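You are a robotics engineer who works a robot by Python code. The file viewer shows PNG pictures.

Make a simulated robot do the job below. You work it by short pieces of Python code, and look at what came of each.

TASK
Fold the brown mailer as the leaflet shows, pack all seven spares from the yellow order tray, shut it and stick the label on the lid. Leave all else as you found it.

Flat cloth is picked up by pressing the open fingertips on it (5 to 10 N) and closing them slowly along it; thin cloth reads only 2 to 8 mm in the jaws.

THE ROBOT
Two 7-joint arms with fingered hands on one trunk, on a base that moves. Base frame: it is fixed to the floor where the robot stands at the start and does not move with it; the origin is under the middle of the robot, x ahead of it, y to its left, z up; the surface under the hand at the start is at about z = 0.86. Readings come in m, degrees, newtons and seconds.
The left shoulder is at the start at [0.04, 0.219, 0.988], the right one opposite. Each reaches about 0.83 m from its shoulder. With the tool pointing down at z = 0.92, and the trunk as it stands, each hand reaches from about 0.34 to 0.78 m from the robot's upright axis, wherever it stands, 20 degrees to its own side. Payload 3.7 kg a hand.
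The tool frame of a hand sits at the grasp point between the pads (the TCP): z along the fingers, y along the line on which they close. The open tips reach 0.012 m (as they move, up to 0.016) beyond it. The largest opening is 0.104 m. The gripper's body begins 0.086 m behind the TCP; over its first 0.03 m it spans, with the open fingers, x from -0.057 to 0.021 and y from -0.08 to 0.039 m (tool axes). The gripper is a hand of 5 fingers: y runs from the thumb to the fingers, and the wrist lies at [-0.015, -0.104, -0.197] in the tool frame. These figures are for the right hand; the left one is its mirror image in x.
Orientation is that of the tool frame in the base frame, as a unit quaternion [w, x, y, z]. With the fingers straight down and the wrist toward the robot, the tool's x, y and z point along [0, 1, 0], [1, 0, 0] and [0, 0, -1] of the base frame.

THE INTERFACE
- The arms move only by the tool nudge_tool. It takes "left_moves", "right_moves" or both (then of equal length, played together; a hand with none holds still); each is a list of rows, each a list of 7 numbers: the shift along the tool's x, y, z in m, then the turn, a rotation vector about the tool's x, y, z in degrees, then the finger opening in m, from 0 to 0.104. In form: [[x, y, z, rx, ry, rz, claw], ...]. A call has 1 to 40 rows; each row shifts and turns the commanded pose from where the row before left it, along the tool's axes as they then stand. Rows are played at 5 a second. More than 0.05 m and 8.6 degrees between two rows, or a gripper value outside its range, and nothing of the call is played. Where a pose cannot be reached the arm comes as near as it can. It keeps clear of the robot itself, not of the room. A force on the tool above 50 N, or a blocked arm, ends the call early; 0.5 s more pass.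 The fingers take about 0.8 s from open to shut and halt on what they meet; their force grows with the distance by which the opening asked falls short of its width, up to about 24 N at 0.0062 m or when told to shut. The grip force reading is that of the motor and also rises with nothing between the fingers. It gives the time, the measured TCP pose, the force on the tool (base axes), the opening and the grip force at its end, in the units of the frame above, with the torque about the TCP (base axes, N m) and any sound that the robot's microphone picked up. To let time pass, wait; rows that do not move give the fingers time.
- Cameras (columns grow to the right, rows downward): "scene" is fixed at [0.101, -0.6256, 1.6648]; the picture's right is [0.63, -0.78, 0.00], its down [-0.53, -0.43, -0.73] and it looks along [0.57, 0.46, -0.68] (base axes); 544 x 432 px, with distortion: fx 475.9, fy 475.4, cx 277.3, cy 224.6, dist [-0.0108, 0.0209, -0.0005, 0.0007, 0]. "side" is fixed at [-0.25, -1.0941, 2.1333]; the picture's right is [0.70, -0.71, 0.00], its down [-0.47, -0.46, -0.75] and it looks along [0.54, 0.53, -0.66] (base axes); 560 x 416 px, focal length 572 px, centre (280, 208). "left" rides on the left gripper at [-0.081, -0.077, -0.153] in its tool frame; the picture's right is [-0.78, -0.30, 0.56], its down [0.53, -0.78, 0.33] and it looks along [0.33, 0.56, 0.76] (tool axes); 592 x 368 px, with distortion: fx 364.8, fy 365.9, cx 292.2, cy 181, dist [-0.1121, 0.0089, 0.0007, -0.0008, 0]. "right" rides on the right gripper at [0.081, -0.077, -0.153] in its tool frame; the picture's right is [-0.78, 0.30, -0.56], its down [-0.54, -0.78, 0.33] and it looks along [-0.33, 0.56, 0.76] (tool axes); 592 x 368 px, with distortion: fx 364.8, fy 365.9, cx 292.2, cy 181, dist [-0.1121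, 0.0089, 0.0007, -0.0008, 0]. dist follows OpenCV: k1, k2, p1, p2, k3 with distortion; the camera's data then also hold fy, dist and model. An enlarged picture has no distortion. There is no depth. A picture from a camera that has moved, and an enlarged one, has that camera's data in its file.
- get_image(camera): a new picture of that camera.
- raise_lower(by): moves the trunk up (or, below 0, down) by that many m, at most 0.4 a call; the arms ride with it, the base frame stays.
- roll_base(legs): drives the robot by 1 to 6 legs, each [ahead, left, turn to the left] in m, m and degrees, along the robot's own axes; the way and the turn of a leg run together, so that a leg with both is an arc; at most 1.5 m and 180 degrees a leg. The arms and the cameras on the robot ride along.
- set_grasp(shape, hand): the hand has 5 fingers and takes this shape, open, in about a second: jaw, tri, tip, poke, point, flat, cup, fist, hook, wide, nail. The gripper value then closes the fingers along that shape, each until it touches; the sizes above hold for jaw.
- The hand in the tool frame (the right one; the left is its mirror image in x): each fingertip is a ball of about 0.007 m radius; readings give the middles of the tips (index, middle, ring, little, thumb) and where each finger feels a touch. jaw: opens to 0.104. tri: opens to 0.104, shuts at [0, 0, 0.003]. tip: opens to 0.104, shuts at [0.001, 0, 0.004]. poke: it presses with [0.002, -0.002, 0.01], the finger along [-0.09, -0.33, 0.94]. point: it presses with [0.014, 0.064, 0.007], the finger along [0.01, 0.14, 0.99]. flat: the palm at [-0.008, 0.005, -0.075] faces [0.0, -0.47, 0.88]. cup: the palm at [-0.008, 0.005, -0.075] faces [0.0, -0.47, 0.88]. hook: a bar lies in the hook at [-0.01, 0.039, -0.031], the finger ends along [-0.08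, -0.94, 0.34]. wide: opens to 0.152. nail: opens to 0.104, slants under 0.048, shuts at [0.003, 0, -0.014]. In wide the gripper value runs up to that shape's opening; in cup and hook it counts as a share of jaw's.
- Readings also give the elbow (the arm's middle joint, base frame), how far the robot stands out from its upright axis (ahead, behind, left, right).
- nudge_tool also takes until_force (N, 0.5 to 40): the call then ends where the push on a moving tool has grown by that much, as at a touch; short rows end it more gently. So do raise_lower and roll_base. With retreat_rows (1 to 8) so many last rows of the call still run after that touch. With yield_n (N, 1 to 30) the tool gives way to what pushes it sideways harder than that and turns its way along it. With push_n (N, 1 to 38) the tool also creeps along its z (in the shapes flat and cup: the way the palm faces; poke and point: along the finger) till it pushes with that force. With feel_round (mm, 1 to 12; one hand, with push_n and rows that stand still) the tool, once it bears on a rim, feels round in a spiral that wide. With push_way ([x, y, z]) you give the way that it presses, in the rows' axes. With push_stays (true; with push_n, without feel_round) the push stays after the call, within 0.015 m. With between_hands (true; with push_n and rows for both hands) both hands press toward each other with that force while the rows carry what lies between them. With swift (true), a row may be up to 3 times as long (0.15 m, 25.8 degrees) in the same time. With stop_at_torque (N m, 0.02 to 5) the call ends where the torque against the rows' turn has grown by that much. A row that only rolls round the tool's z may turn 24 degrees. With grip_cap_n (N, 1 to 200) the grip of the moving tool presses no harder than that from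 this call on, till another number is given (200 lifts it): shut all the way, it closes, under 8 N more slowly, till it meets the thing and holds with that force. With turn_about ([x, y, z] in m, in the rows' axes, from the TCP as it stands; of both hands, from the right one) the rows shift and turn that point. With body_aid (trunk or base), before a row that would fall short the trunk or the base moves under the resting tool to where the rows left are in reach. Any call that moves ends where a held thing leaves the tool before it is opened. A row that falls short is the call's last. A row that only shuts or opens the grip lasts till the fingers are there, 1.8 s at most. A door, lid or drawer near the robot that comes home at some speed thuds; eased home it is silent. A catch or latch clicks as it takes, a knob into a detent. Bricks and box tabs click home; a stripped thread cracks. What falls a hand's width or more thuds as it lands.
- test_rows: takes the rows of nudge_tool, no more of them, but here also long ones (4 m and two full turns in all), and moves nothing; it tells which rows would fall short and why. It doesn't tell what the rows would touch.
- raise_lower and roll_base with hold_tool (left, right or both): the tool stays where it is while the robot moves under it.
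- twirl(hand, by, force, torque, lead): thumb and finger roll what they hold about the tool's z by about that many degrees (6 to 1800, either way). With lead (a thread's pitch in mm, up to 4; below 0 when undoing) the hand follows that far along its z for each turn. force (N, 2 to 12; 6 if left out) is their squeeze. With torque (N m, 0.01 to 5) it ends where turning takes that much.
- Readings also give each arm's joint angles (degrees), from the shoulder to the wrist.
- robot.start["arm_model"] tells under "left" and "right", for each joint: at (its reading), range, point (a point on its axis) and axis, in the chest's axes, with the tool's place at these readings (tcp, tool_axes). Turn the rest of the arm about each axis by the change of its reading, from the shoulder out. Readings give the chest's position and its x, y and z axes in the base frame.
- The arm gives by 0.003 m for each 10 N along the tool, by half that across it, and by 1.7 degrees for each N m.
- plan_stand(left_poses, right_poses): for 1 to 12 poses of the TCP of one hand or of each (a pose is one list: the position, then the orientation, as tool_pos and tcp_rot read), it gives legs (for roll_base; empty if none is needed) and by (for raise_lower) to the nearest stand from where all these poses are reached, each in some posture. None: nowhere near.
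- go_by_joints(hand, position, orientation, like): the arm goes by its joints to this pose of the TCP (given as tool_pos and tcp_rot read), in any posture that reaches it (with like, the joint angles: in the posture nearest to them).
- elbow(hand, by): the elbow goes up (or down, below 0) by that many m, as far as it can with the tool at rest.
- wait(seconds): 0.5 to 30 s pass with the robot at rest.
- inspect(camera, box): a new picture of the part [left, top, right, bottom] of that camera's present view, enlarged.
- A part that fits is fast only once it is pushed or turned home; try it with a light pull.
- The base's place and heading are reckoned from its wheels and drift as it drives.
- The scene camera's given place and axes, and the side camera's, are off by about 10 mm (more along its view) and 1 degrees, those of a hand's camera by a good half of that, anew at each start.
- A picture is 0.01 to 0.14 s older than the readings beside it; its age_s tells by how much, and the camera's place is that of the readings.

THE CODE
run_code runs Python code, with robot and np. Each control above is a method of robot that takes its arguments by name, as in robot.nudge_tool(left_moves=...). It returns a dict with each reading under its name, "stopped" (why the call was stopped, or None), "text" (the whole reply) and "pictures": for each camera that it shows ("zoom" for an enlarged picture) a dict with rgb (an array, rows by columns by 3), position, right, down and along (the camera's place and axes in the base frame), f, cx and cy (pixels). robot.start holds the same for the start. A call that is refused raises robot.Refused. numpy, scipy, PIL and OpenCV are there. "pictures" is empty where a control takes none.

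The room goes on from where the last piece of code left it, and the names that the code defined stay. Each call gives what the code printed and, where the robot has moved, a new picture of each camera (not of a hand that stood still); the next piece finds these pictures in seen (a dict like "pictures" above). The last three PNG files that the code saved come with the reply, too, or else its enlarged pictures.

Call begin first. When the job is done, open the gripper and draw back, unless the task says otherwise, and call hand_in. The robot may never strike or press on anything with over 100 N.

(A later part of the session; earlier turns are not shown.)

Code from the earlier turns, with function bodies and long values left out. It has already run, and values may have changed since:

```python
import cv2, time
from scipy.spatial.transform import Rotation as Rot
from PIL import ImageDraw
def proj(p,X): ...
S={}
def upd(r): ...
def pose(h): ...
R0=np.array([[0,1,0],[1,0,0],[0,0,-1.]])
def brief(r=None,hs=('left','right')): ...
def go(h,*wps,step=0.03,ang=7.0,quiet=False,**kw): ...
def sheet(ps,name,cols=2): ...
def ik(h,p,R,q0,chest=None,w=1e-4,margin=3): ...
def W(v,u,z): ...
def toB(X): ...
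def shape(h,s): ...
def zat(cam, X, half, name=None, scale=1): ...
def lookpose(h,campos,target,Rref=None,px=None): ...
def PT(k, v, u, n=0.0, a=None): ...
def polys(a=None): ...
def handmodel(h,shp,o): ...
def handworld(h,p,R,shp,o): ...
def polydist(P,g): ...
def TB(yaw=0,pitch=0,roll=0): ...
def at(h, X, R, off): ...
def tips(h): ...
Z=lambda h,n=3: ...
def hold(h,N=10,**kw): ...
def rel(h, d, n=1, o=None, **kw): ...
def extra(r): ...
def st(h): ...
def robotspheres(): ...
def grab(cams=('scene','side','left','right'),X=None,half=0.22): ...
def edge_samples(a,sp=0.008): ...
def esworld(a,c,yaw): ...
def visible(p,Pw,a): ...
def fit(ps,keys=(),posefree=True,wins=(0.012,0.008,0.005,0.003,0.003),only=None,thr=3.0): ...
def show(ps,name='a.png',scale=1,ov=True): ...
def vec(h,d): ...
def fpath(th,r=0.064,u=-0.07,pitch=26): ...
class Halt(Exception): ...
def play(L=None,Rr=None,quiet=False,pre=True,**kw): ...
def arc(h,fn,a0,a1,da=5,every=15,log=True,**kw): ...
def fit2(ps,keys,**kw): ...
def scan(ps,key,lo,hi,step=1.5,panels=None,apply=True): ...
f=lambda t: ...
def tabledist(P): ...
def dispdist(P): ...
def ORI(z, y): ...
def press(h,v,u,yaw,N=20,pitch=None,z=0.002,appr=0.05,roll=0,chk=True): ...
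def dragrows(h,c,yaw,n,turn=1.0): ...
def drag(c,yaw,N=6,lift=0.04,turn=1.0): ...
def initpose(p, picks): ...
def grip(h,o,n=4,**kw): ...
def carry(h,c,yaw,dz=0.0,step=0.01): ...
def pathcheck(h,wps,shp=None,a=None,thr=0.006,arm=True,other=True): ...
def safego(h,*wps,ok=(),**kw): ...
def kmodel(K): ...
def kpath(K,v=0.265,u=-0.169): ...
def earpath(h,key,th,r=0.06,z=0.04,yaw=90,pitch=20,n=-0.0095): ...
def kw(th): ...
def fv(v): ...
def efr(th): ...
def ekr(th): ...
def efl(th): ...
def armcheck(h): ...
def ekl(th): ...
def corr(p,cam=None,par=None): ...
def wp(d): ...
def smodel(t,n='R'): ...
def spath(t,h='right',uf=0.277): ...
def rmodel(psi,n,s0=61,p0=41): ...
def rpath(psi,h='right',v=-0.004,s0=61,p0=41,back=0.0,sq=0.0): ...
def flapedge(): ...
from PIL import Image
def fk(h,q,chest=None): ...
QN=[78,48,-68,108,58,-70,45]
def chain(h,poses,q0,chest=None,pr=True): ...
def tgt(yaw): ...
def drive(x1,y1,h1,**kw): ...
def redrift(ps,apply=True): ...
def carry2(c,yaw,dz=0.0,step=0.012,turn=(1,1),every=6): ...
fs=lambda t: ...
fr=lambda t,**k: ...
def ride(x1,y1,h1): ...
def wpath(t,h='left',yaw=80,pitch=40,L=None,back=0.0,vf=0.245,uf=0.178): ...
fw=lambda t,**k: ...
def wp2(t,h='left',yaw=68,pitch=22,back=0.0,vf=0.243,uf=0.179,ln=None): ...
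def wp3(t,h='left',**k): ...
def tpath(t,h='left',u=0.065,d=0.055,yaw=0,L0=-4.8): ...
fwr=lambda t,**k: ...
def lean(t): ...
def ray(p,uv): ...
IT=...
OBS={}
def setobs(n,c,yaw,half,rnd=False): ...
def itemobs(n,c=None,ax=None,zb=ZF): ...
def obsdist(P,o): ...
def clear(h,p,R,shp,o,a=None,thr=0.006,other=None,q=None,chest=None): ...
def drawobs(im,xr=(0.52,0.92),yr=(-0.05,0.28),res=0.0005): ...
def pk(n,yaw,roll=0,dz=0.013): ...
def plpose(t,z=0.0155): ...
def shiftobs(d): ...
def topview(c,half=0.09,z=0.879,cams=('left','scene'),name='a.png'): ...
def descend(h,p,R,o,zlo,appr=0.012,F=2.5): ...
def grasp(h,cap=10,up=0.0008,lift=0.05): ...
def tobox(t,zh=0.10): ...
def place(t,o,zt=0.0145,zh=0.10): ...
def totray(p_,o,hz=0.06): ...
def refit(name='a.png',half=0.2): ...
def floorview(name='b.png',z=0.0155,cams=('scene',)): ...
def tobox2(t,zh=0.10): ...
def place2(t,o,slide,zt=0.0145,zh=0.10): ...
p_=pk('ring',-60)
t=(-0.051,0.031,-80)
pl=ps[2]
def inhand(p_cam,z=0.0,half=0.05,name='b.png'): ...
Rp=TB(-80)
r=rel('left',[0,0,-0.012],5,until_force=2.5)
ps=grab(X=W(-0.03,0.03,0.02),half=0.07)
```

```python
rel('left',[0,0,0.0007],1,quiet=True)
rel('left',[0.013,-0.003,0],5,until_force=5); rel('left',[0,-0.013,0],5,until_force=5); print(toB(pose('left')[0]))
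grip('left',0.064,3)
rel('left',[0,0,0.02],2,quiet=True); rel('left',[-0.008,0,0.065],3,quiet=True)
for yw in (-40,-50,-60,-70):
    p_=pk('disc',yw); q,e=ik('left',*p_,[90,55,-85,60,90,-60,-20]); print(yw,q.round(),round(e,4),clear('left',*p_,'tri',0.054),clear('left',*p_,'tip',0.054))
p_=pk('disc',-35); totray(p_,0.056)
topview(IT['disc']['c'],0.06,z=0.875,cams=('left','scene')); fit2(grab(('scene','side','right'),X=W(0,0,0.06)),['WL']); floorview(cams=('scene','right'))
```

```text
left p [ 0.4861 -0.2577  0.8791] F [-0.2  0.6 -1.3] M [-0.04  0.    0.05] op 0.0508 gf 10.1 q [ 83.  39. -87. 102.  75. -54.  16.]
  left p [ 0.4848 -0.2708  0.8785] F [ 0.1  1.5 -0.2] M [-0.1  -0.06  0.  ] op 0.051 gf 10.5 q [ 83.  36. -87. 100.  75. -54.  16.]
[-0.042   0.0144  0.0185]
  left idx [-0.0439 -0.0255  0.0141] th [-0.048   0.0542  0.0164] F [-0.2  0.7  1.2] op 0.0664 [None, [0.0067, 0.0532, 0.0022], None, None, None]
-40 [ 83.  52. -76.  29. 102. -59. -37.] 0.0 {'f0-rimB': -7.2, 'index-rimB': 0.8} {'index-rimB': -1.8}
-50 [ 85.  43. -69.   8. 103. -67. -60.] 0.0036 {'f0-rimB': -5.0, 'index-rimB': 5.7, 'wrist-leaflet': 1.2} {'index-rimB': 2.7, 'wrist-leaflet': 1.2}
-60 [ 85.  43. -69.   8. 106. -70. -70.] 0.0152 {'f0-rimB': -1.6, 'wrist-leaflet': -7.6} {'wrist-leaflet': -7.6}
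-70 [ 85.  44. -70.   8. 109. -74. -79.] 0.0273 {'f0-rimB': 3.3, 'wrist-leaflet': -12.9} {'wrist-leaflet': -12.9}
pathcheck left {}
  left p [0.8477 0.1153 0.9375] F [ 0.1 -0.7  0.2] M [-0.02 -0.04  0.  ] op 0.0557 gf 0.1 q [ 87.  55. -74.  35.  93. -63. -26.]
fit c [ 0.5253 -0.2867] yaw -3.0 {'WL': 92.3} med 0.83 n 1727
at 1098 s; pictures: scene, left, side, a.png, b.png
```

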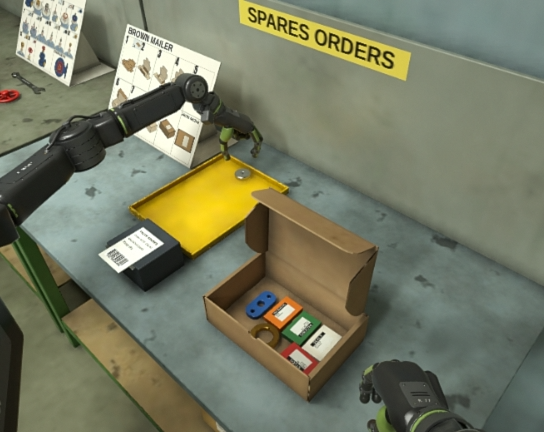

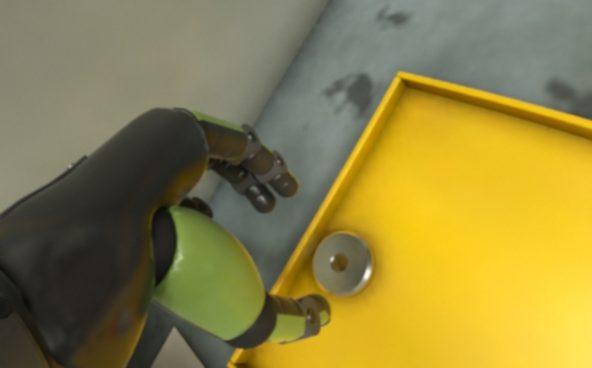

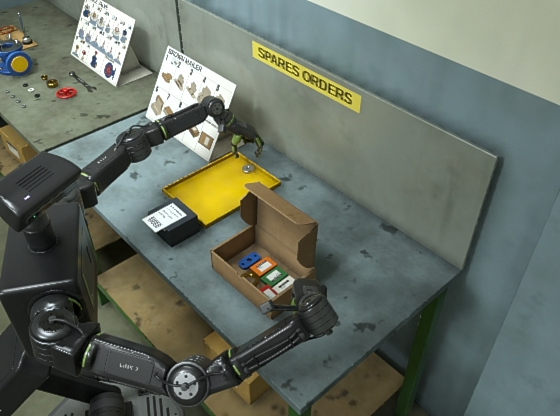

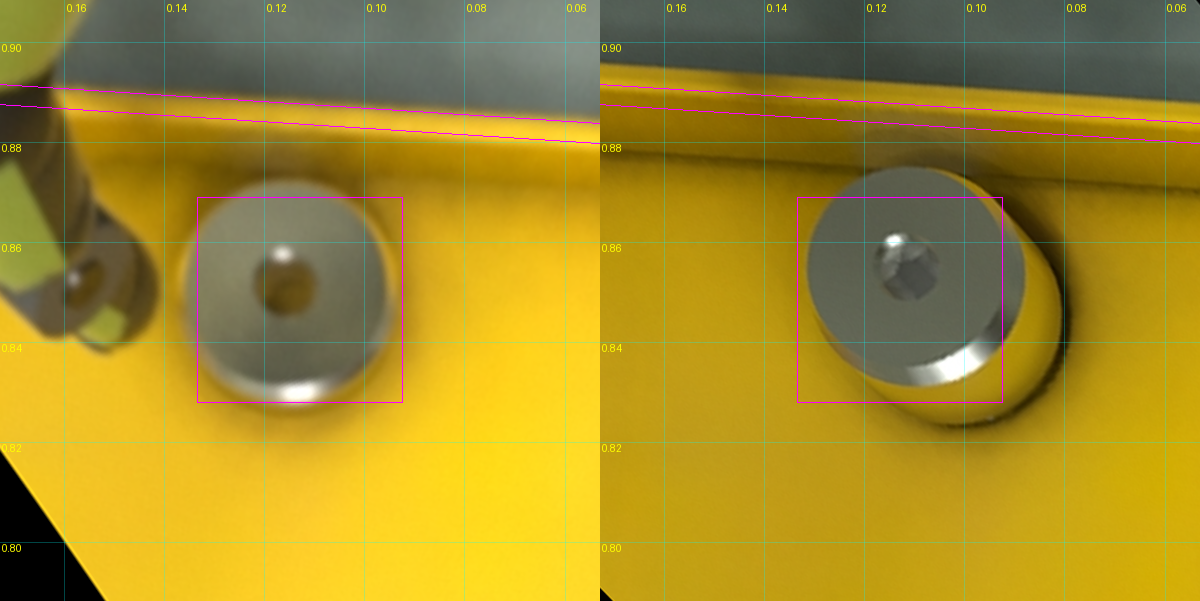

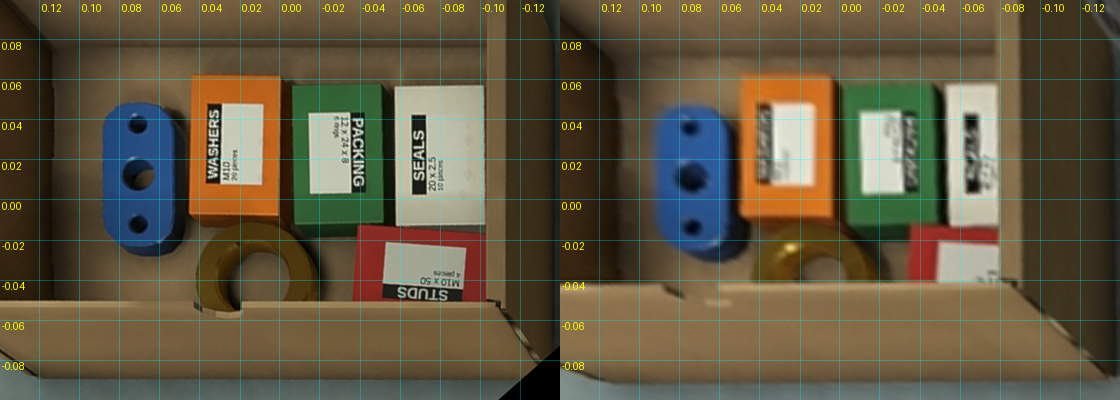

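```python
IT['disc'].update(c=(0.8503,0.1158),L=0.043,Wd=0.043,H=0.011); itemobs('disc')
for yw,rl in ((-70,12),(-70,18),(-80,18),(-60,12),(-55,8)):
    p_=pk('disc',yw,rl); q,e=ik('left',*p_,S['left_joint angles']); print(yw,rl,q.round(),round(e,4),clear('left',*p_,'tri',0.054,thr=0.015,q=q))
for t in ((-0.046,0.074,-60,15),(-0.046,0.074,-50,15),(-0.046,0.074,-40,15),(-0.046,0.07,-70,15),(-0.04,0.07,-45,12)):
    print(t,clear('left',*plpose(t),'tri',0.052,thr=0.008))
```

```text
-70 12 [ 84.  43. -65.   8. 103. -69. -85.] 0.0016 {'f0-table': 11.1, 'index-table': 7.8, 'thumb-table': 9.5, 'f0-disc': 7.1, 'index-disc': 5.9, 'thumb-disc': 6.5, 'f0-rimB': 3.0, 'arm-leaflet': 2.1, 'wrist-leaflet': -0.5}
-70 18 [ 77.  55. -67.  35. 103. -60. -73.] 0.0 {'f0-table': 12.2, 'index-table': 7.3, 'thumb-table': 9.5, 'f0-disc': 7.2, 'index-disc': 5.8, 'thumb-disc': 6.5, 'f0-rimB': 3.2, 'arm-leaflet': 14.2, 'wrist-leaflet': 12.6}
-80 18 [ 82.  45. -63.  11. 105. -70. -96.] 0.0001 {'f0-table': 12.2, 'index-table': 7.3, 'thumb-table': 9.5, 'f0-disc': 7.2, 'index-disc': 5.8, 'thumb-disc': 6.5, 'f0-rimB': 8.2, 'arm-leaflet': -3.4, 'wrist-leaflet': -4.9}
-60 12 [ 79.  53. -69.  32. 101. -60. -61.] 0.0 {'f0-table': 11.1, 'index-table': 7.8, 'thumb-table': 9.5, 'f0-disc': 7.1, 'index-disc': 5.9, 'thumb-disc': 6.5, 'f0-rimB': -1.8, 'index-rimB': 10.9}
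-55 8 [ 80.  51. -69.  27. 100. -61. -57.] 0.0 {'f0-table': 10.4, 'index-table': 8.2, 'thumb-table': 9.4, 'f0-disc': 7.0, 'index-disc': 5.9, 'thumb-disc': 6.5, 'f0-rimB': -4.0, 'index-rimB': 7.5, 'arm-leaflet': 14.1, 'wrist-leaflet': 12.4}
(-0.046, 0.074, -60, 15) {'f0-base': 4.7, 'index-base': 0.5, 'thumb-base': 2.5, 'thumb-F': -13.9, 'index-table': 4.0, 'thumb-table': 6.0}
(-0.046, 0.074, -50, 15) {'f0-base': 4.7, 'index-base': 0.5, 'thumb-base': 2.5, 'thumb-F': -12.0, 'index-table': 4.0, 'thumb-table': 6.0}
(-0.046, 0.074, -40, 15) {'f0-base': 4.7, 'index-base': 0.5, 'thumb-base': 2.5, 'thumb-F': -10.3, 'index-table': 4.0, 'thumb-table': 6.0}
(-0.046, 0.07, -70, 15) {'f0-base': 4.7, 'index-base': 0.5, 'thumb-base': 2.5, 'index-F': 7.4, 'thumb-F': -12.3, 'index-table': 4.0, 'thumb-table': 6.0}
(-0.04, 0.07, -45, 12) {'f0-base': 4.1, 'index-base': 0.8, 'thumb-base': 2.4, 'thumb-F': -12.0, 'f0-table': 7.6, 'index-table': 4.3, 'thumb-table': 5.9}
at 1098 s; pictures: none, as the robot has not moved
```

```python
for v,u,yw,pt in ((-0.046,0.076,-75,-10),(-0.046,0.076,-65,-10),(-0.046,0.075,-60,-8),(-0.046,0.074,-70,-12)):
    print(v,u,yw,pt,clear('left',W(v,u,0.02),TB(yw,pt),'tri',0.052,thr=0.008),clear('left',W(v,u,0.06),TB(yw,pt),'tri',0.052,thr=0.008))
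p_=pk('disc',-72,21)
safego('left',(p_[0]+[0,0,0.04],p_[1],0.056))
descend('left',*p_,0.056,0.872,appr=0.025)
if pose('left')[0][2]>0.881: raise Halt('high')
grasp('left',up=0.0003,lift=0.02)
ps=grab(X=pose('left')[0],half=0.07); show(ps[:3],'a.png',ov=False)
```

```text
-0.046 0.076 -75 -10 {'f0-base': 0.8, 'index-base': 0.8, 'thumb-FL': 4.8, 'thumb-PL': 5.3, 'thumb-IL': 4.7, 'f0-table': 4.3, 'index-table': 4.3} {'thumb-FL': 6.2, 'thumb-PL': 5.4, 'thumb-IL': 5.4}
-0.046 0.076 -65 -10 {'f0-base': 0.8, 'index-base': 0.8, 'thumb-F': 4.0, 'thumb-FL': 8.0, 'thumb-IL': 7.1, 'f0-table': 4.3, 'index-table': 4.3} {'thumb-PL': 7.7, 'thumb-IL': 7.7}
-0.046 0.075 -60 -8 {'f0-base': 1.9, 'index-base': 1.9, 'thumb-F': 0.8, 'f0-table': 5.4, 'index-table': 5.4} {'thumb-F': 7.5}
-0.046 0.074 -70 -12 {'f0-base': -0.3, 'index-base': -0.3, 'thumb-F': 7.1, 'f0-table': 3.2, 'index-table': 3.2} {}
pathcheck left {}
  left p [0.8505 0.1131 0.9186] F [0.3 0.8 0.4] M [ 0.04 -0.02 -0.01] op 0.0557 gf 0.0 q [ 80.  57. -66.  40.  99. -61. -71.]
err [ 0.3 -1.1  0.7]
stopped [0.8495 0.1154 0.8815] [-1.5, 0.0, 0.4] [[-0.0133, 0.0371, 0.0117], [0.0123, 0.0415, 0.0082], None, None, None]
Traceback (most recent call last):
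  File "code159", line 6, in <module>
    if pose('left')[0][2]>0.881: raise Halt('high')
                                 ^^^^^^^^^^^^^^^^^^
Halt: high
at 1103 s; pictures: scene, left, side
```

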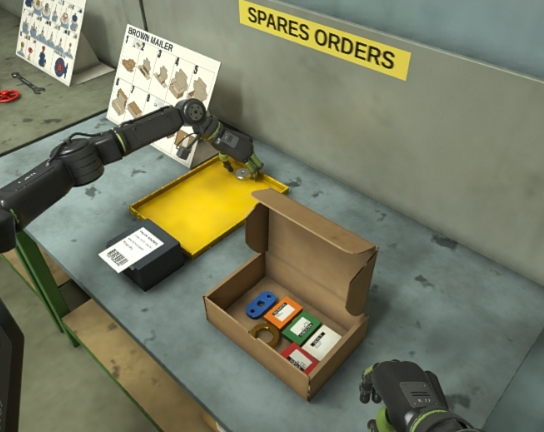

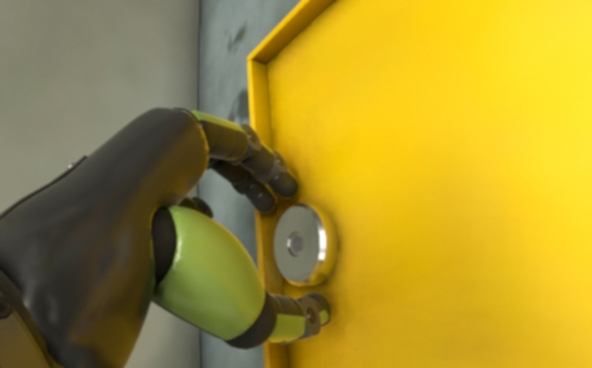

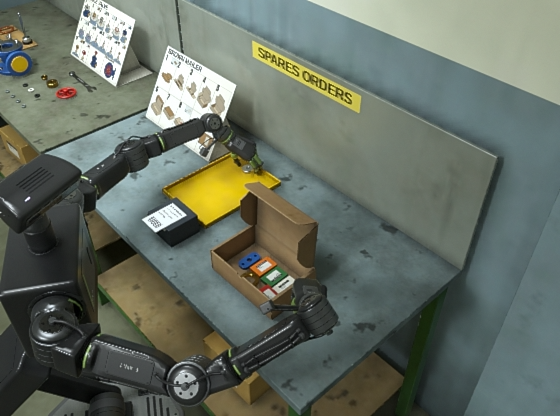

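```python
p,R=pose('left')
go('left',(p+[-0.002,0,0.0003],R),quiet=True)
r=play([[0,0,0,0,0,0,0.0]]*3,None,grip_cap_n=6); print(r.get('left_touch'))
p,R=pose('left')
go('left',(p+[-0.005,0,0.002],R),(p+[-0.08,-0.01,0.002],R),(p+[-0.08,-0.01,0.0005],R),step=0.01,until_force=6)
grip('left',0.058,3)
rel('left',[0,0,0.05],2,quiet=True)
IT['disc']['c']=(p[0]-0.08+0.002,p[1]-0.01); itemobs('disc')
p_=pk('disc',-50); safego('left',(p_[0]+[0,0,0.06],p_[1],0.058))
topview(IT['disc']['c'],0.06,z=0.877,cams=('left','scene'))
```

```text
left p [0.8486 0.1148 0.8815] F [-0.6  0.5  1.1] M [0.03 0.   0.02] op 0.037 gf 5.0 q [ 74.  57. -62.  40.  99. -59. -73.]
[[-0.0072, 0.0212, 0.0043], [0.0065, 0.0197, 0.0082], None, None, [-0.0011, -0.0215, 0.006]]
  left p [0.7675 0.1054 0.8845] F [1.  0.9 5.3] M [ 0.19 -0.02  0.03] op 0.0302 gf 6.2 q [ 66.  74. -64.  76.  95. -51. -51.]
  left idx [0.2274 0.3681 0.018 ] th [0.2089 0.4395 0.0221] F [ 0.1 -0.2  0.1] op 0.0572 
pathcheck left {}
  left p [0.771  0.1017 0.9366] F [-0.6 -0.4  0.5] M [0.02 0.02 0.01] op 0.0572 gf 0.1 q [ 75.  68. -60.  64.  94. -68. -26.]
at 1114 s; pictures: scene, left, side, a.png
```

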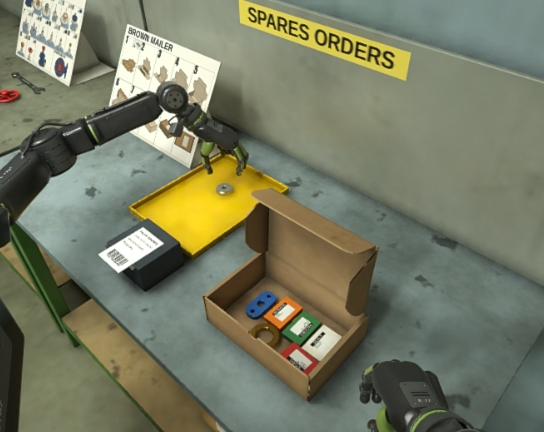

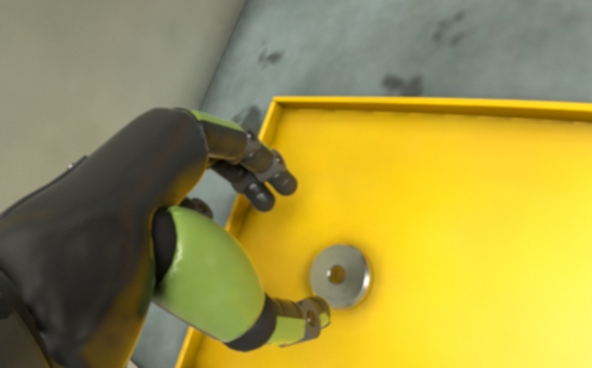

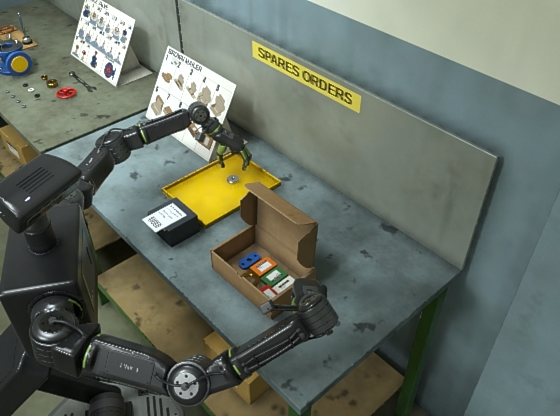

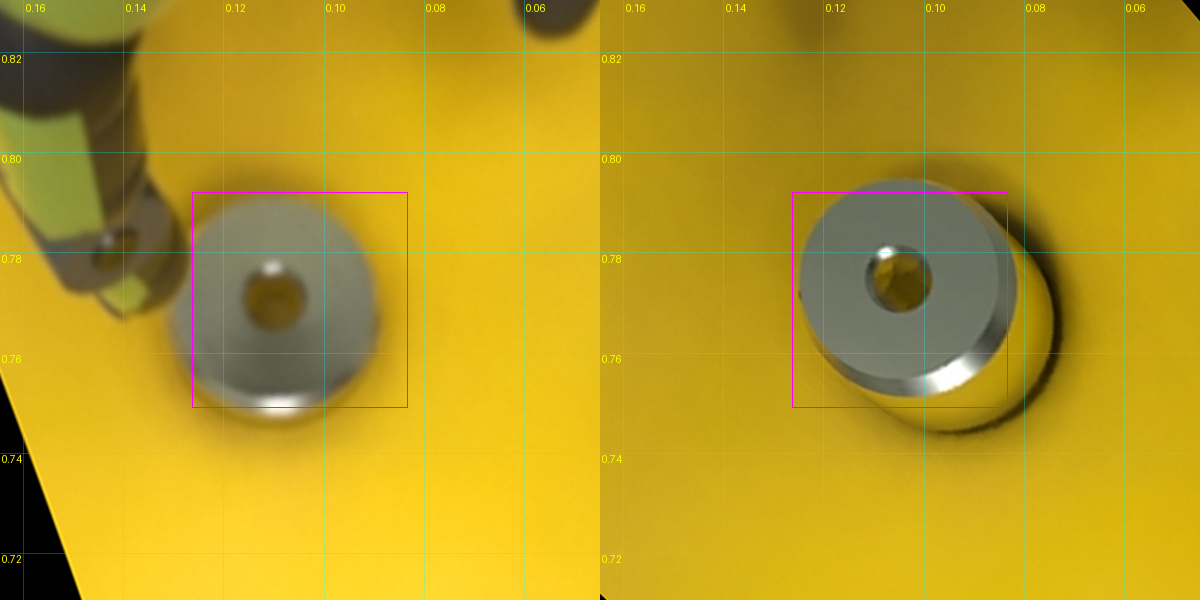

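```python
IT['disc']['c']=(0.7707,0.109); p_=pk('disc',-50)
descend('left',*p_,0.058,0.872,appr=0.025)
if pose('left')[0][2]>0.8795: raise Halt('high')
grasp('left',cap=8,up=-0.0003,lift=0.03)
ps=grab(X=pose('left')[0],half=0.06); show(ps[:3],'a.png',ov=False)
```

```text
err [-0.8  0.7 -0.9]
stopped [0.7715 0.1098 0.8765] [-0.2, -0.8, 0.4] None
op 0.0393 gf 7.8 F [0.6, -0.8, 3.7] [[-0.0097, 0.0238, 0.0101], None, None, None, [-0.0028, -0.0259, 0.0057]]
op 0.0368 mean F [0.05, 0.22, -1.5] [[-0.0081, 0.0201, 0.0042], [0.007, 0.0201, 0.0048], None, None, [-0.0002, -0.0226, 0.0032]]
at 1123 s; pictures: scene, left, side, a.png
```

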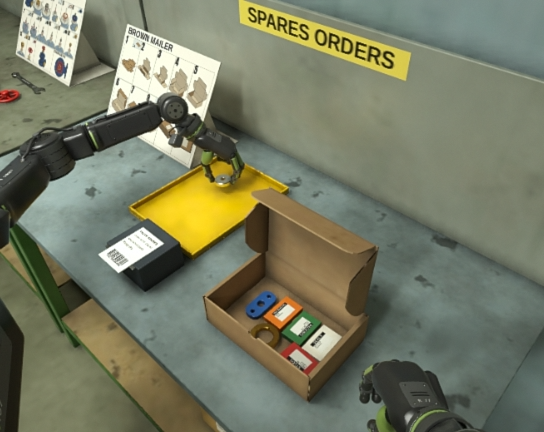

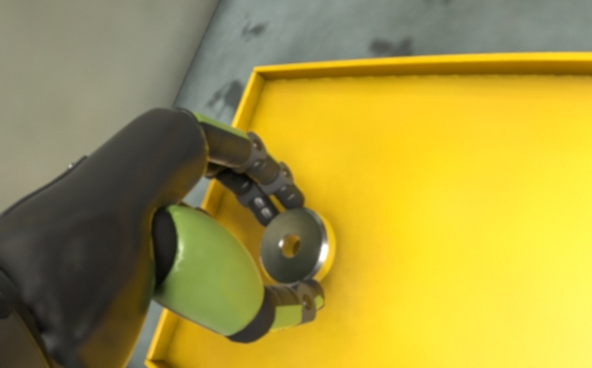

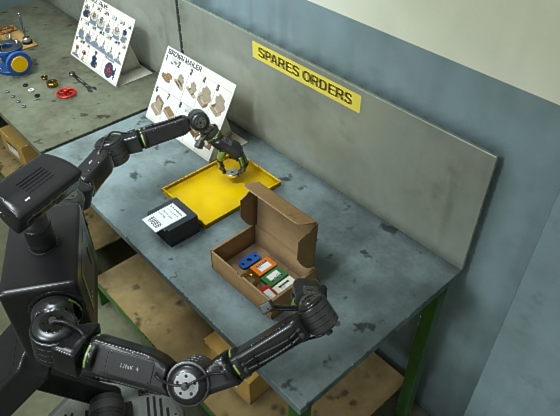

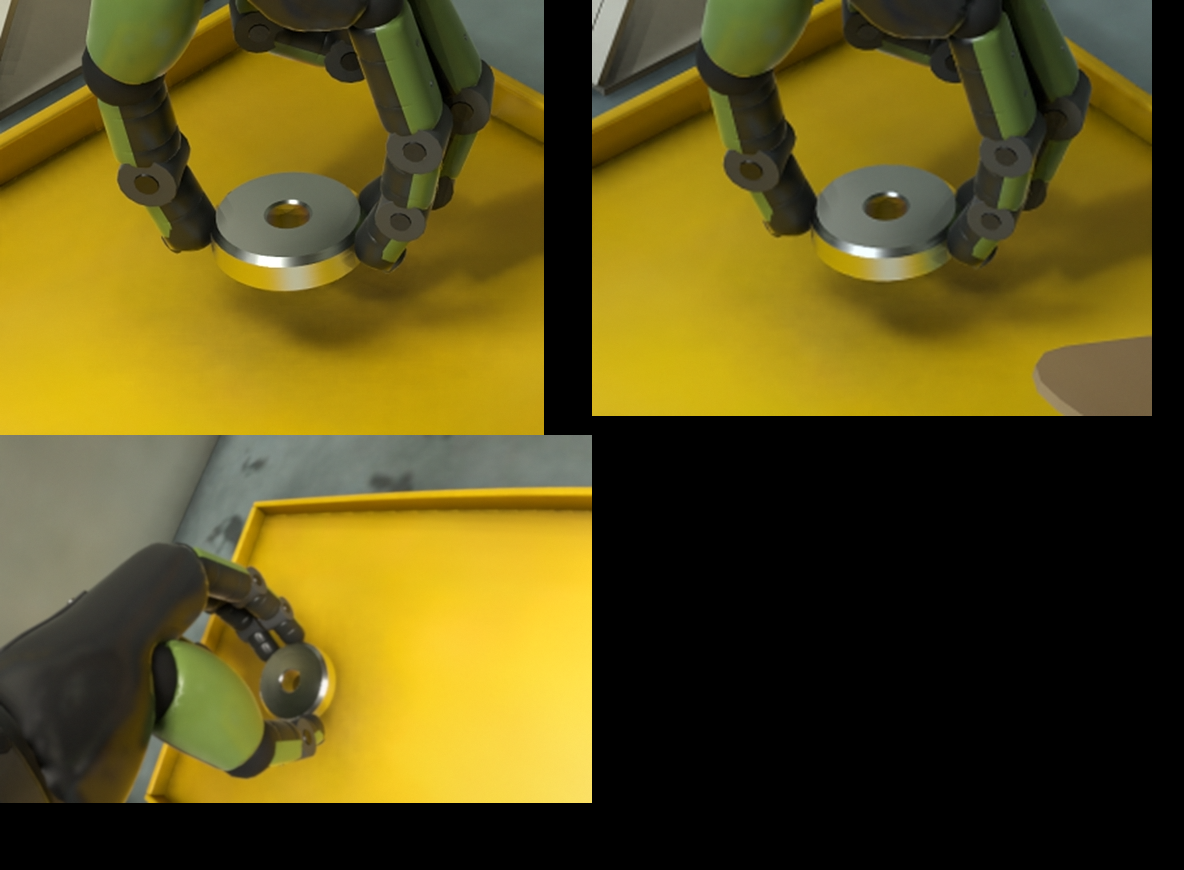

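```python
z0=zat('scene',pose('left')[0],0.05)
r=upd(robot.wait(seconds=4)); print(S['left_opening'],r.get('left_touch'),r.get('left_mean force'))
z1=zat('scene',pose('left')[0],0.05); sheet([z0,z1],'b.png')
print('change',np.abs(cv2.GaussianBlur(z0['rgb'],(0,0),1.5).astype(float)-cv2.GaussianBlur(z1['rgb'],(0,0),1.5)).max())
```

```text
0.0363 [[-0.0075, 0.0198, 0.0044], [0.0077, 0.0204, 0.0041], None, None, [0.0005, -0.0224, 0.0028]] [0.03, 0.0, -1.21]
change 68.0
at 1127 s; pictures: scene, side, b.png
```

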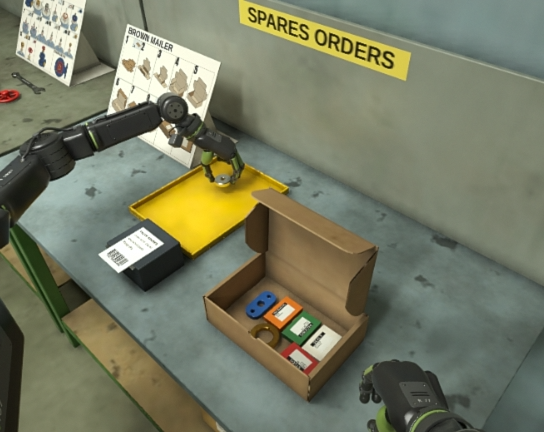

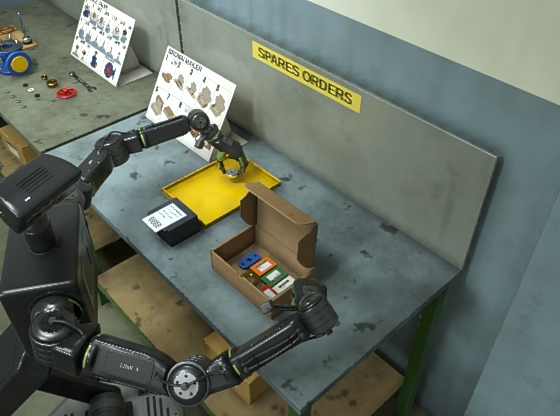

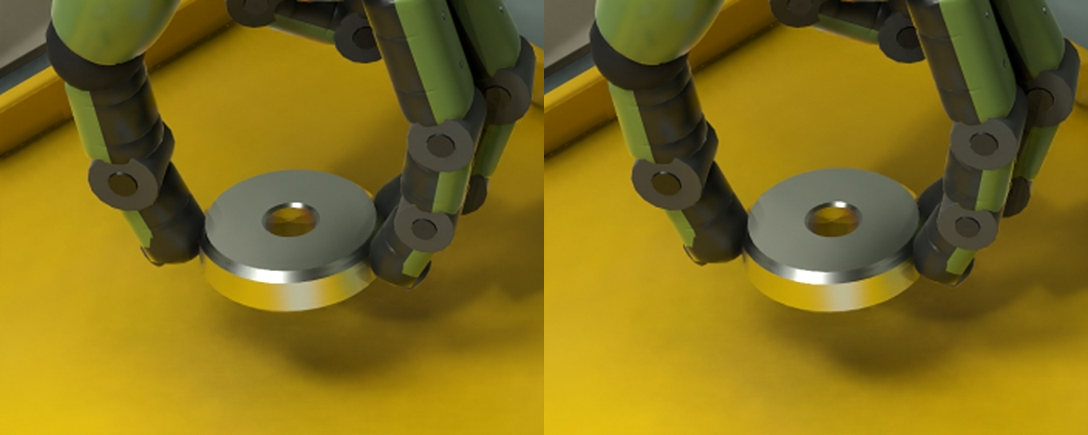

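```python
OBS.pop('disc')
p,R=pose('left'); Rp=TB(-72,-9)
safego('left',(np.array([0.75,0.09,0.94]),R),(np.array([0.60,-0.02,0.965]),TB(-60)),(np.array([0.53,-0.05,0.98]),TB(-60)),(W(-0.055,0.15,0.115),Rp),(W(-0.05,0.076,0.105),Rp),step=0.02)
if S['left_opening']<0.03: raise Halt('lost')
go('left',(W(-0.048,0.076,0.042),Rp),step=0.015,until_force=4)
r=go('left',(W(-0.049,0.077,0.012),Rp),step=0.003,until_force=2.5); print(toB(pose('left')[0]),r.get('left_touch'))
ps=grab(X=W(-0.03,0.06,0.02),half=0.07); show(ps,'a.png',ov=False)
```

```text
pathcheck left {}
  left p [ 0.4792 -0.2137  0.9636] F [ 0.5 -0.7 -0.3] M [ 0.05 -0.03  0.  ] op 0.0362 gf 8.2 q [ 80.  38. -66. 106.  76. -84.  23.]
  left p [ 0.4828 -0.2044  0.9028] F [ 0.6  0.5 -0.7] M [ 0.01  0.   -0.05] op 0.0362 gf 7.9 q [ 73.  40. -68. 108.  71. -77.  21.]
touch: stopped in row 10 (left h
  left p [ 0.4792 -0.2079  0.8815] F [-0.1  1.1  0.1] M [-0.05 -0.03  0.  ] op 0.0365 gf 8.4 q [ 71.  40. -69. 108.  68. -75.  21.]
[-0.0502  0.0763  0.0215] [[-0.0067, 0.0207, 0.0045], [0.0077, 0.0195, 0.0048], None, None, [-0.0003, -0.0232, 0.0023]]
at 1138 s; pictures: scene, left, side, a.png
```

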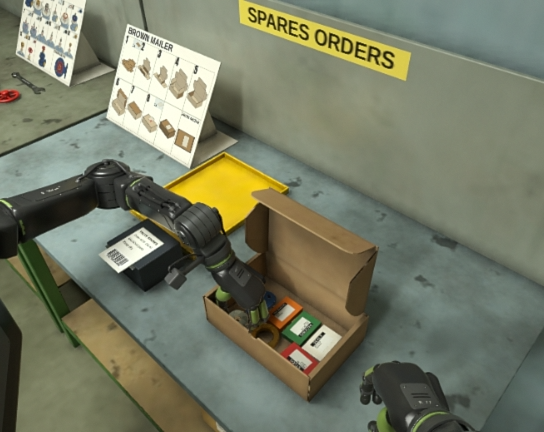

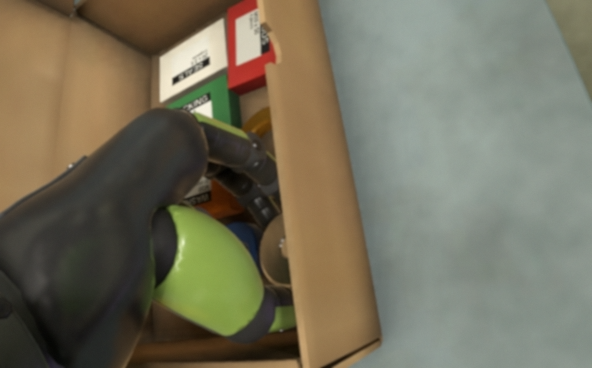

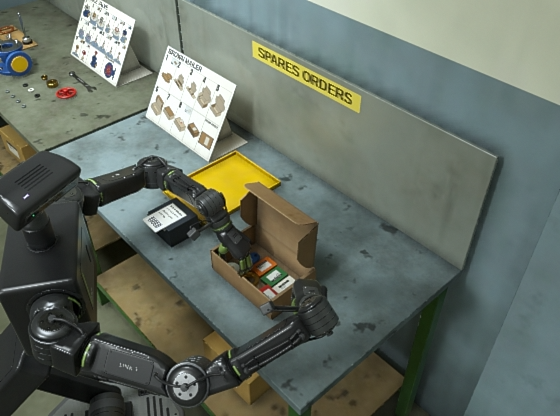

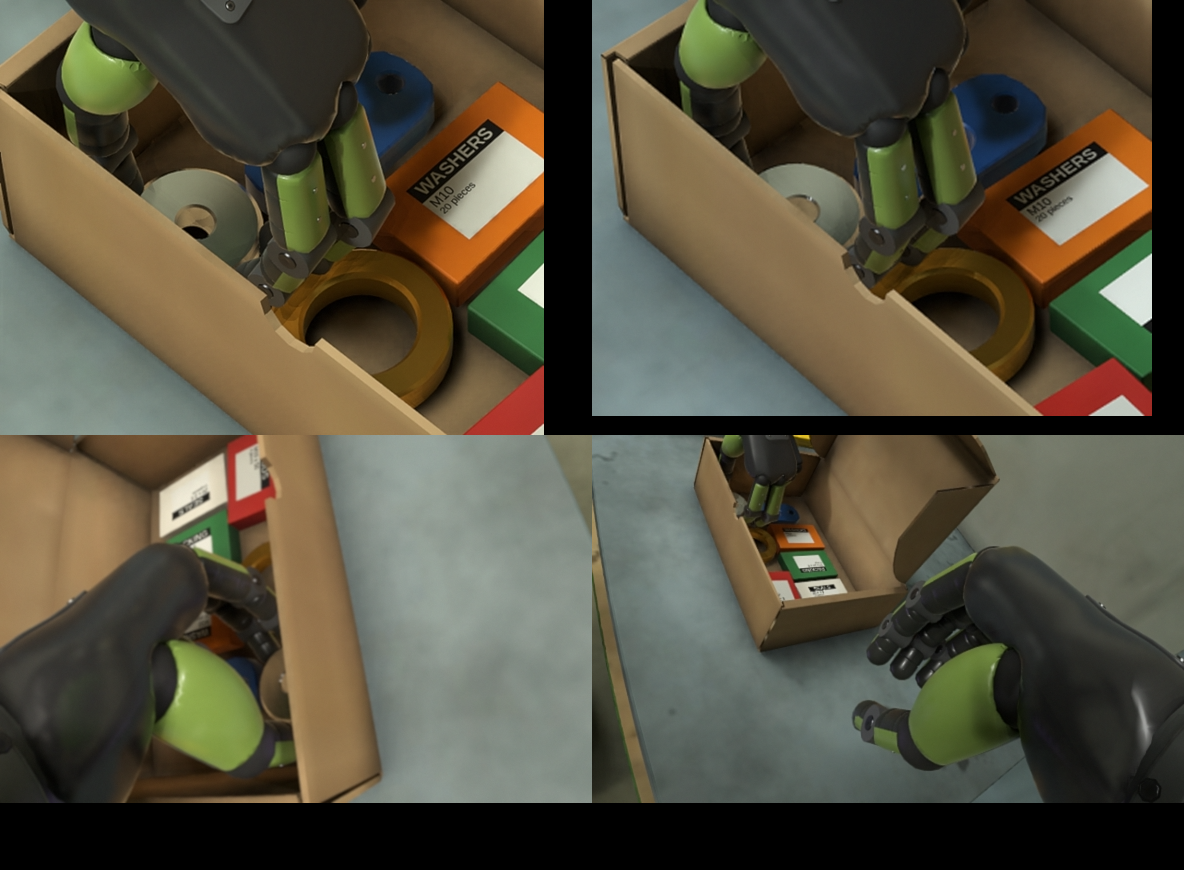

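```python
rel('left',[0.004,0,0.0005],2,until_force=4)
grip('left',0.049,4)
rel('left',[-0.002,0,0.02],2,quiet=True); rel('left',[-0.006,0,0.07],3,quiet=True)
lp=lookpose('left',W(-0.05,0.02,0.33),W(-0.02,0,0.0),Rref=TB(-60,-20),px=(420,170)); print(toB(lp[0]),Rot.from_matrix(lp[1]@R0.T).as_euler('zyx',degrees=True))
pathcheck('left',[lp])
safego('left',(W(-0.06,0.10,0.15),TB(-75,-15)))
fit2(grab(X=W(0,0,0.06)),['WL','WR','F','K','L','T']); floorview(cams=('scene','left'))
```

```text
left p [ 0.4837 -0.2083  0.883 ] F [ 0.2 -0.3 -1.8] M [-0.02 -0.01 -0.01] op 0.0365 gf 8.0 q [ 71.  40. -69. 107.  69. -75.  20.]
  left idx [-0.0419  0.0458  0.0124] th [-0.0546  0.1104  0.025 ] F [0.5 1.1 1.6] op 0.0489 [[-0.0098, 0.0403, 0.0031], None, None, None, None]
[0.0328 0.0447 0.1543] [-64.3279   8.8711  19.1587]
pathcheck left {'palm-T': -20.2, 'wrist-T': -4.5, 'palm-L': -10.7, 'f1-L': 5.5, 'f2-L': -7.1, 'thumb-T': 3.4}
pathcheck left {}
  left p [ 0.4694 -0.1849  1.0098] F [-0.2  0.6 -1. ] M [0.02 0.   0.  ] op 0.0488 gf 0.2 q [ 86.  37. -62. 104.  86. -95.  19.]
fit c [ 0.5261 -0.2876] yaw -3.2 {'WL': 91.9, 'WR': 92.6, 'F': 93.7, 'K': 88.4, 'L': -2.2, 'T': 72.0} med 0.67 n 1978
at 1144 s; pictures: scene, left, side, b.png
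```

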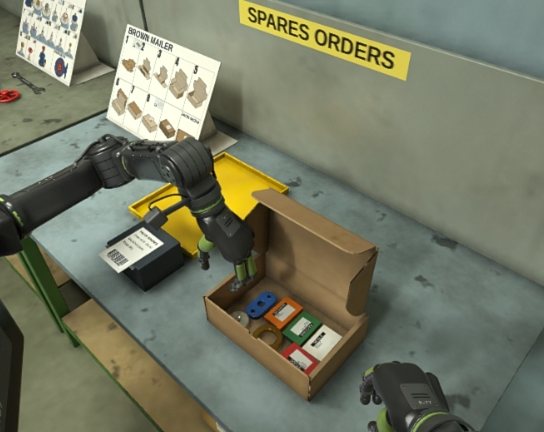

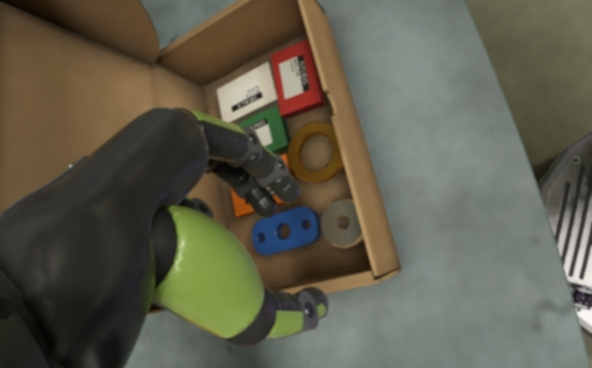

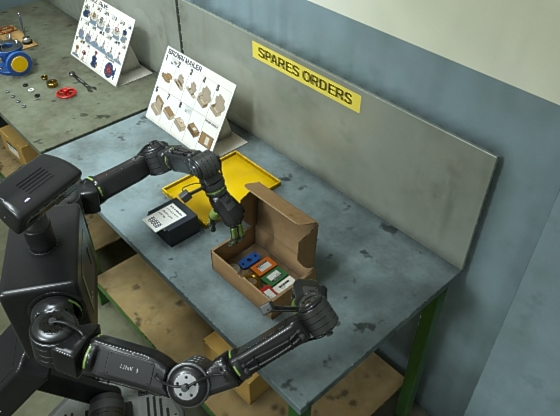

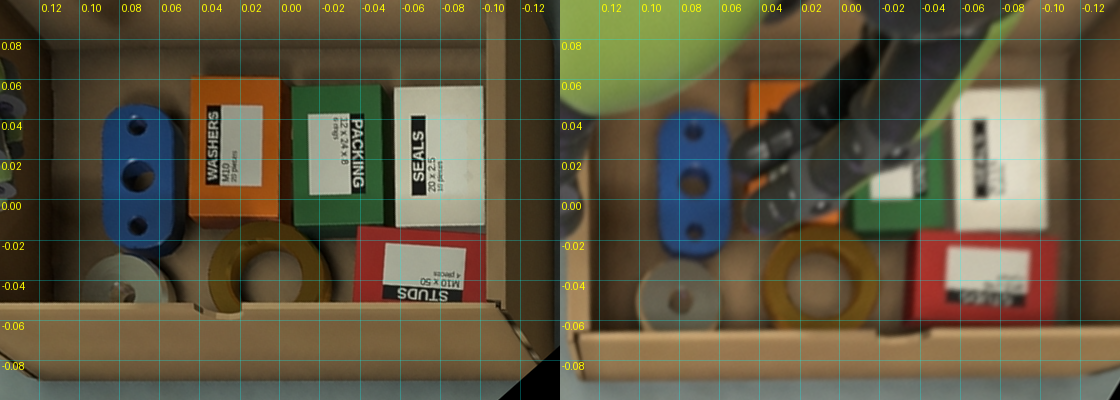

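```python
safego('left',(W(-0.09,0.10,0.17),TB(-45,0)))
drive(-0.05,-0.30,0)
r=upd(robot.raise_lower(by=0.04)); brief()
shape('left','jaw')
ps=grab(X=W(0.0,0.0,0.1),half=0.22); redrift(ps); ps=grab(X=W(0.0,0.0,0.1),half=0.22); fit2(ps,['WL','WR','F','K','L','T']); show(ps,'a.png')
def cl_a(phi,Tk,K=90): return {'K':K,'L':phi-(K-90),'T':Tk}
def Tof(phi): return float(np.interp(phi,[-4,10,30,45,55,75],[72,80,94,103,107,105]))
def cpath(phi,h='left',u=0.0,d=0.047,e=0.028,Tk=None,K=90,dth=0.0,df=0.0):
    Tk=Tof(phi) if Tk is None else Tk; a=cl_a(phi,Tk,K)
    th=toB(PT('T',0.3275+d,u,-0.0085-dth,a)); f=toB(PT('L',0.3275-e,u,-0.0085-df,a))
    dv=f-th; pit=np.degrees(np.arctan2(dv[2],dv[0])); L=np.linalg.norm(dv)
    pmin=float(np.interp(phi,[-4,30],[5,2]))
    if pit<pmin: pit=pmin; L=float(np.interp(phi,[-4,15,30],[0.075,0.074,L]))
    R=TB(0,pit); return (W(*th)+R@np.array([0,L/2,-0.003]),R,L-0.014)
q=QN
for phi in (-4,5,15,25,30,35,45,55,65,72):
    w=cpath(phi); q,e=ik('left',*w[:2],q); a=cl_a(phi,Tof(phi))
    print(phi,round(Tof(phi)),toB(w[0]).round(3),round(w[2],3),q.round(),round(e*1000),'tip',toB(PT('T',0.401,0,0,a)).round(3),clear('left',*w[:2],'jaw',w[2],a,thr=0.004,q=q))
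```

```text
pathcheck left {}
  left p [ 0.444  -0.1832  1.0297] F [ 0.  -0.5  0.3] M [-0.03 -0.03  0.01] op 0.0488 gf 0.1 q [ 88.  40. -62. 125.  68. -97.  62.]
None [-0.049, -0.3031, -1.4] [-0.0448, -0.3059, 1.1129]
  left p [ 0.3824 -0.216   1.0291] F [-0.2  0.5 -0.2] M [ 0.02  0.   -0.02] op 0.0488 gf 0.1 q [ 88.  40. -62. 124.  68. -97.  62.]
  right p [ 0.5245 -0.5437  1.0533] F [-0.7  0.1  0.4] M [-0.03  0.03  0.01] op 0.0195 gf 0.1 q [ 82.  33. -40.  50. 101. -99. -50.]
  left p [ 0.3832 -0.216   1.0681] F [ 0.2 -1.1  0.5] M [ 0.    0.   -0.02] op 0.0488 gf 0.1 q [ 88.  40. -62. 124.  69. -97.  62.]
  right p [ 0.5251 -0.5444  1.0942] F [-0.9 -0.1 -1.2] M [0.   0.01 0.03] op 0.0195 gf 0.1 q [ 82.  33. -40.  51. 102. -99. -50.]
left jaw 0.0944 [[-0.0061, 0.058, 0.0035], [0.0111, 0.0587, 0.004], [0.0283, 0.0548, 0.0004], [0.0429, 0.0456, -0.0142], [-0.0003, -0.0575, 0.0018]]
fit c [ 0.5263 -0.2878] yaw -3.2 {} med 0.55 n 1357
fit c [ 0.5252 -0.2972] yaw -3.0 {} med 0.97 n 1025
fixed [ 0.5263 -0.2878  0.86  ] -3.1533820408192823 hand [ 0.5252 -0.2972  0.86  ] -3.026461412831301
[ 0.0079 -0.005   0.    ]
fit c [ 0.5256 -0.2974] yaw -3.2 {'WL': 90.4, 'WR': 92.3, 'F': 93.3, 'K': 89.8, 'L': -4.1, 'T': 72.2} med 0.7 n 2379
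-4 72 [0.094 0.    0.276] 0.061 [100.   5. -71.  54.  57. -82.  44.] 0 tip [ 0.029 -0.     0.272] {'thumb-T': 0.5}
5 77 [ 0.063 -0.     0.264] 0.061 [ 99.  10. -71.  66.  57. -86.  50.] 0 tip [-0.002 -0.     0.254] {'thumb-T': 0.8}
15 84 [ 0.032 -0.     0.245] 0.06 [ 96.  14. -72.  77.  57. -89.  56.] 0 tip [-0.03   0.     0.228] {'thumb-T': 1.1}
25 90 [0.004 0.    0.221] 0.055 [ 94.  17. -72.  86.  56. -92.  61.] 0 tip [-0.051  0.     0.197] {'thumb-T': 1.3}
30 94 [-0.009 -0.     0.207] 0.051 [ 92.  18. -73.  89.  56. -92.  64.] 0 tip [-0.058 -0.     0.181] {'f0-L': 2.0, 'f1-L': 3.4, 'index-L': 2.0, 'thumb-T': 1.3}
35 97 [-0.019 -0.     0.196] 0.05 [ 91.  20. -74.  97.  51. -92.  69.] 0 tip [-0.064 -0.     0.165] {'f0-L': 0.5, 'f1-L': 1.9, 'index-L': 0.5, 'thumb-T': 1.4}
45 103 [-0.036 -0.     0.174] 0.048 [ 86.  24. -80. 112.  33. -92.  80.] 0 tip [-0.071 -0.     0.134] {'f0-L': 0.5, 'f1-L': 1.7, 'index-L': 0.5, 'thumb-T': 1.4}
55 107 [-0.05  -0.     0.151] 0.046 [ 81.  25. -88. 121.  12. -94.  88.] 0 tip [-0.073  0.     0.104] {'f0-L': 0.5, 'f1-L': 1.6, 'index-L': 0.5, 'thumb-T': 1.4}
65 106 [-0.06   0.     0.126] 0.047 [ 77.  25. -96. 123.  -5. -97.  94.] 0 tip [-0.076 -0.     0.076] {'f0-L': 0.5, 'f1-L': 1.6, 'index-L': 0.5, 'thumb-T': 1.4}
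72 105 [-0.065 -0.     0.108] 0.047 [  74.   24. -102.  122.  -18.  -98.   98.] 0 tip [-0.076  0.     0.056] {'thumb-F': -2.9, 'f0-L': 0.5, 'f1-L': 1.7, 'index-L': 0.5, 'thumb-T': 1.4}
at 1155 s; pictures: scene, right, left, side, a.png
```

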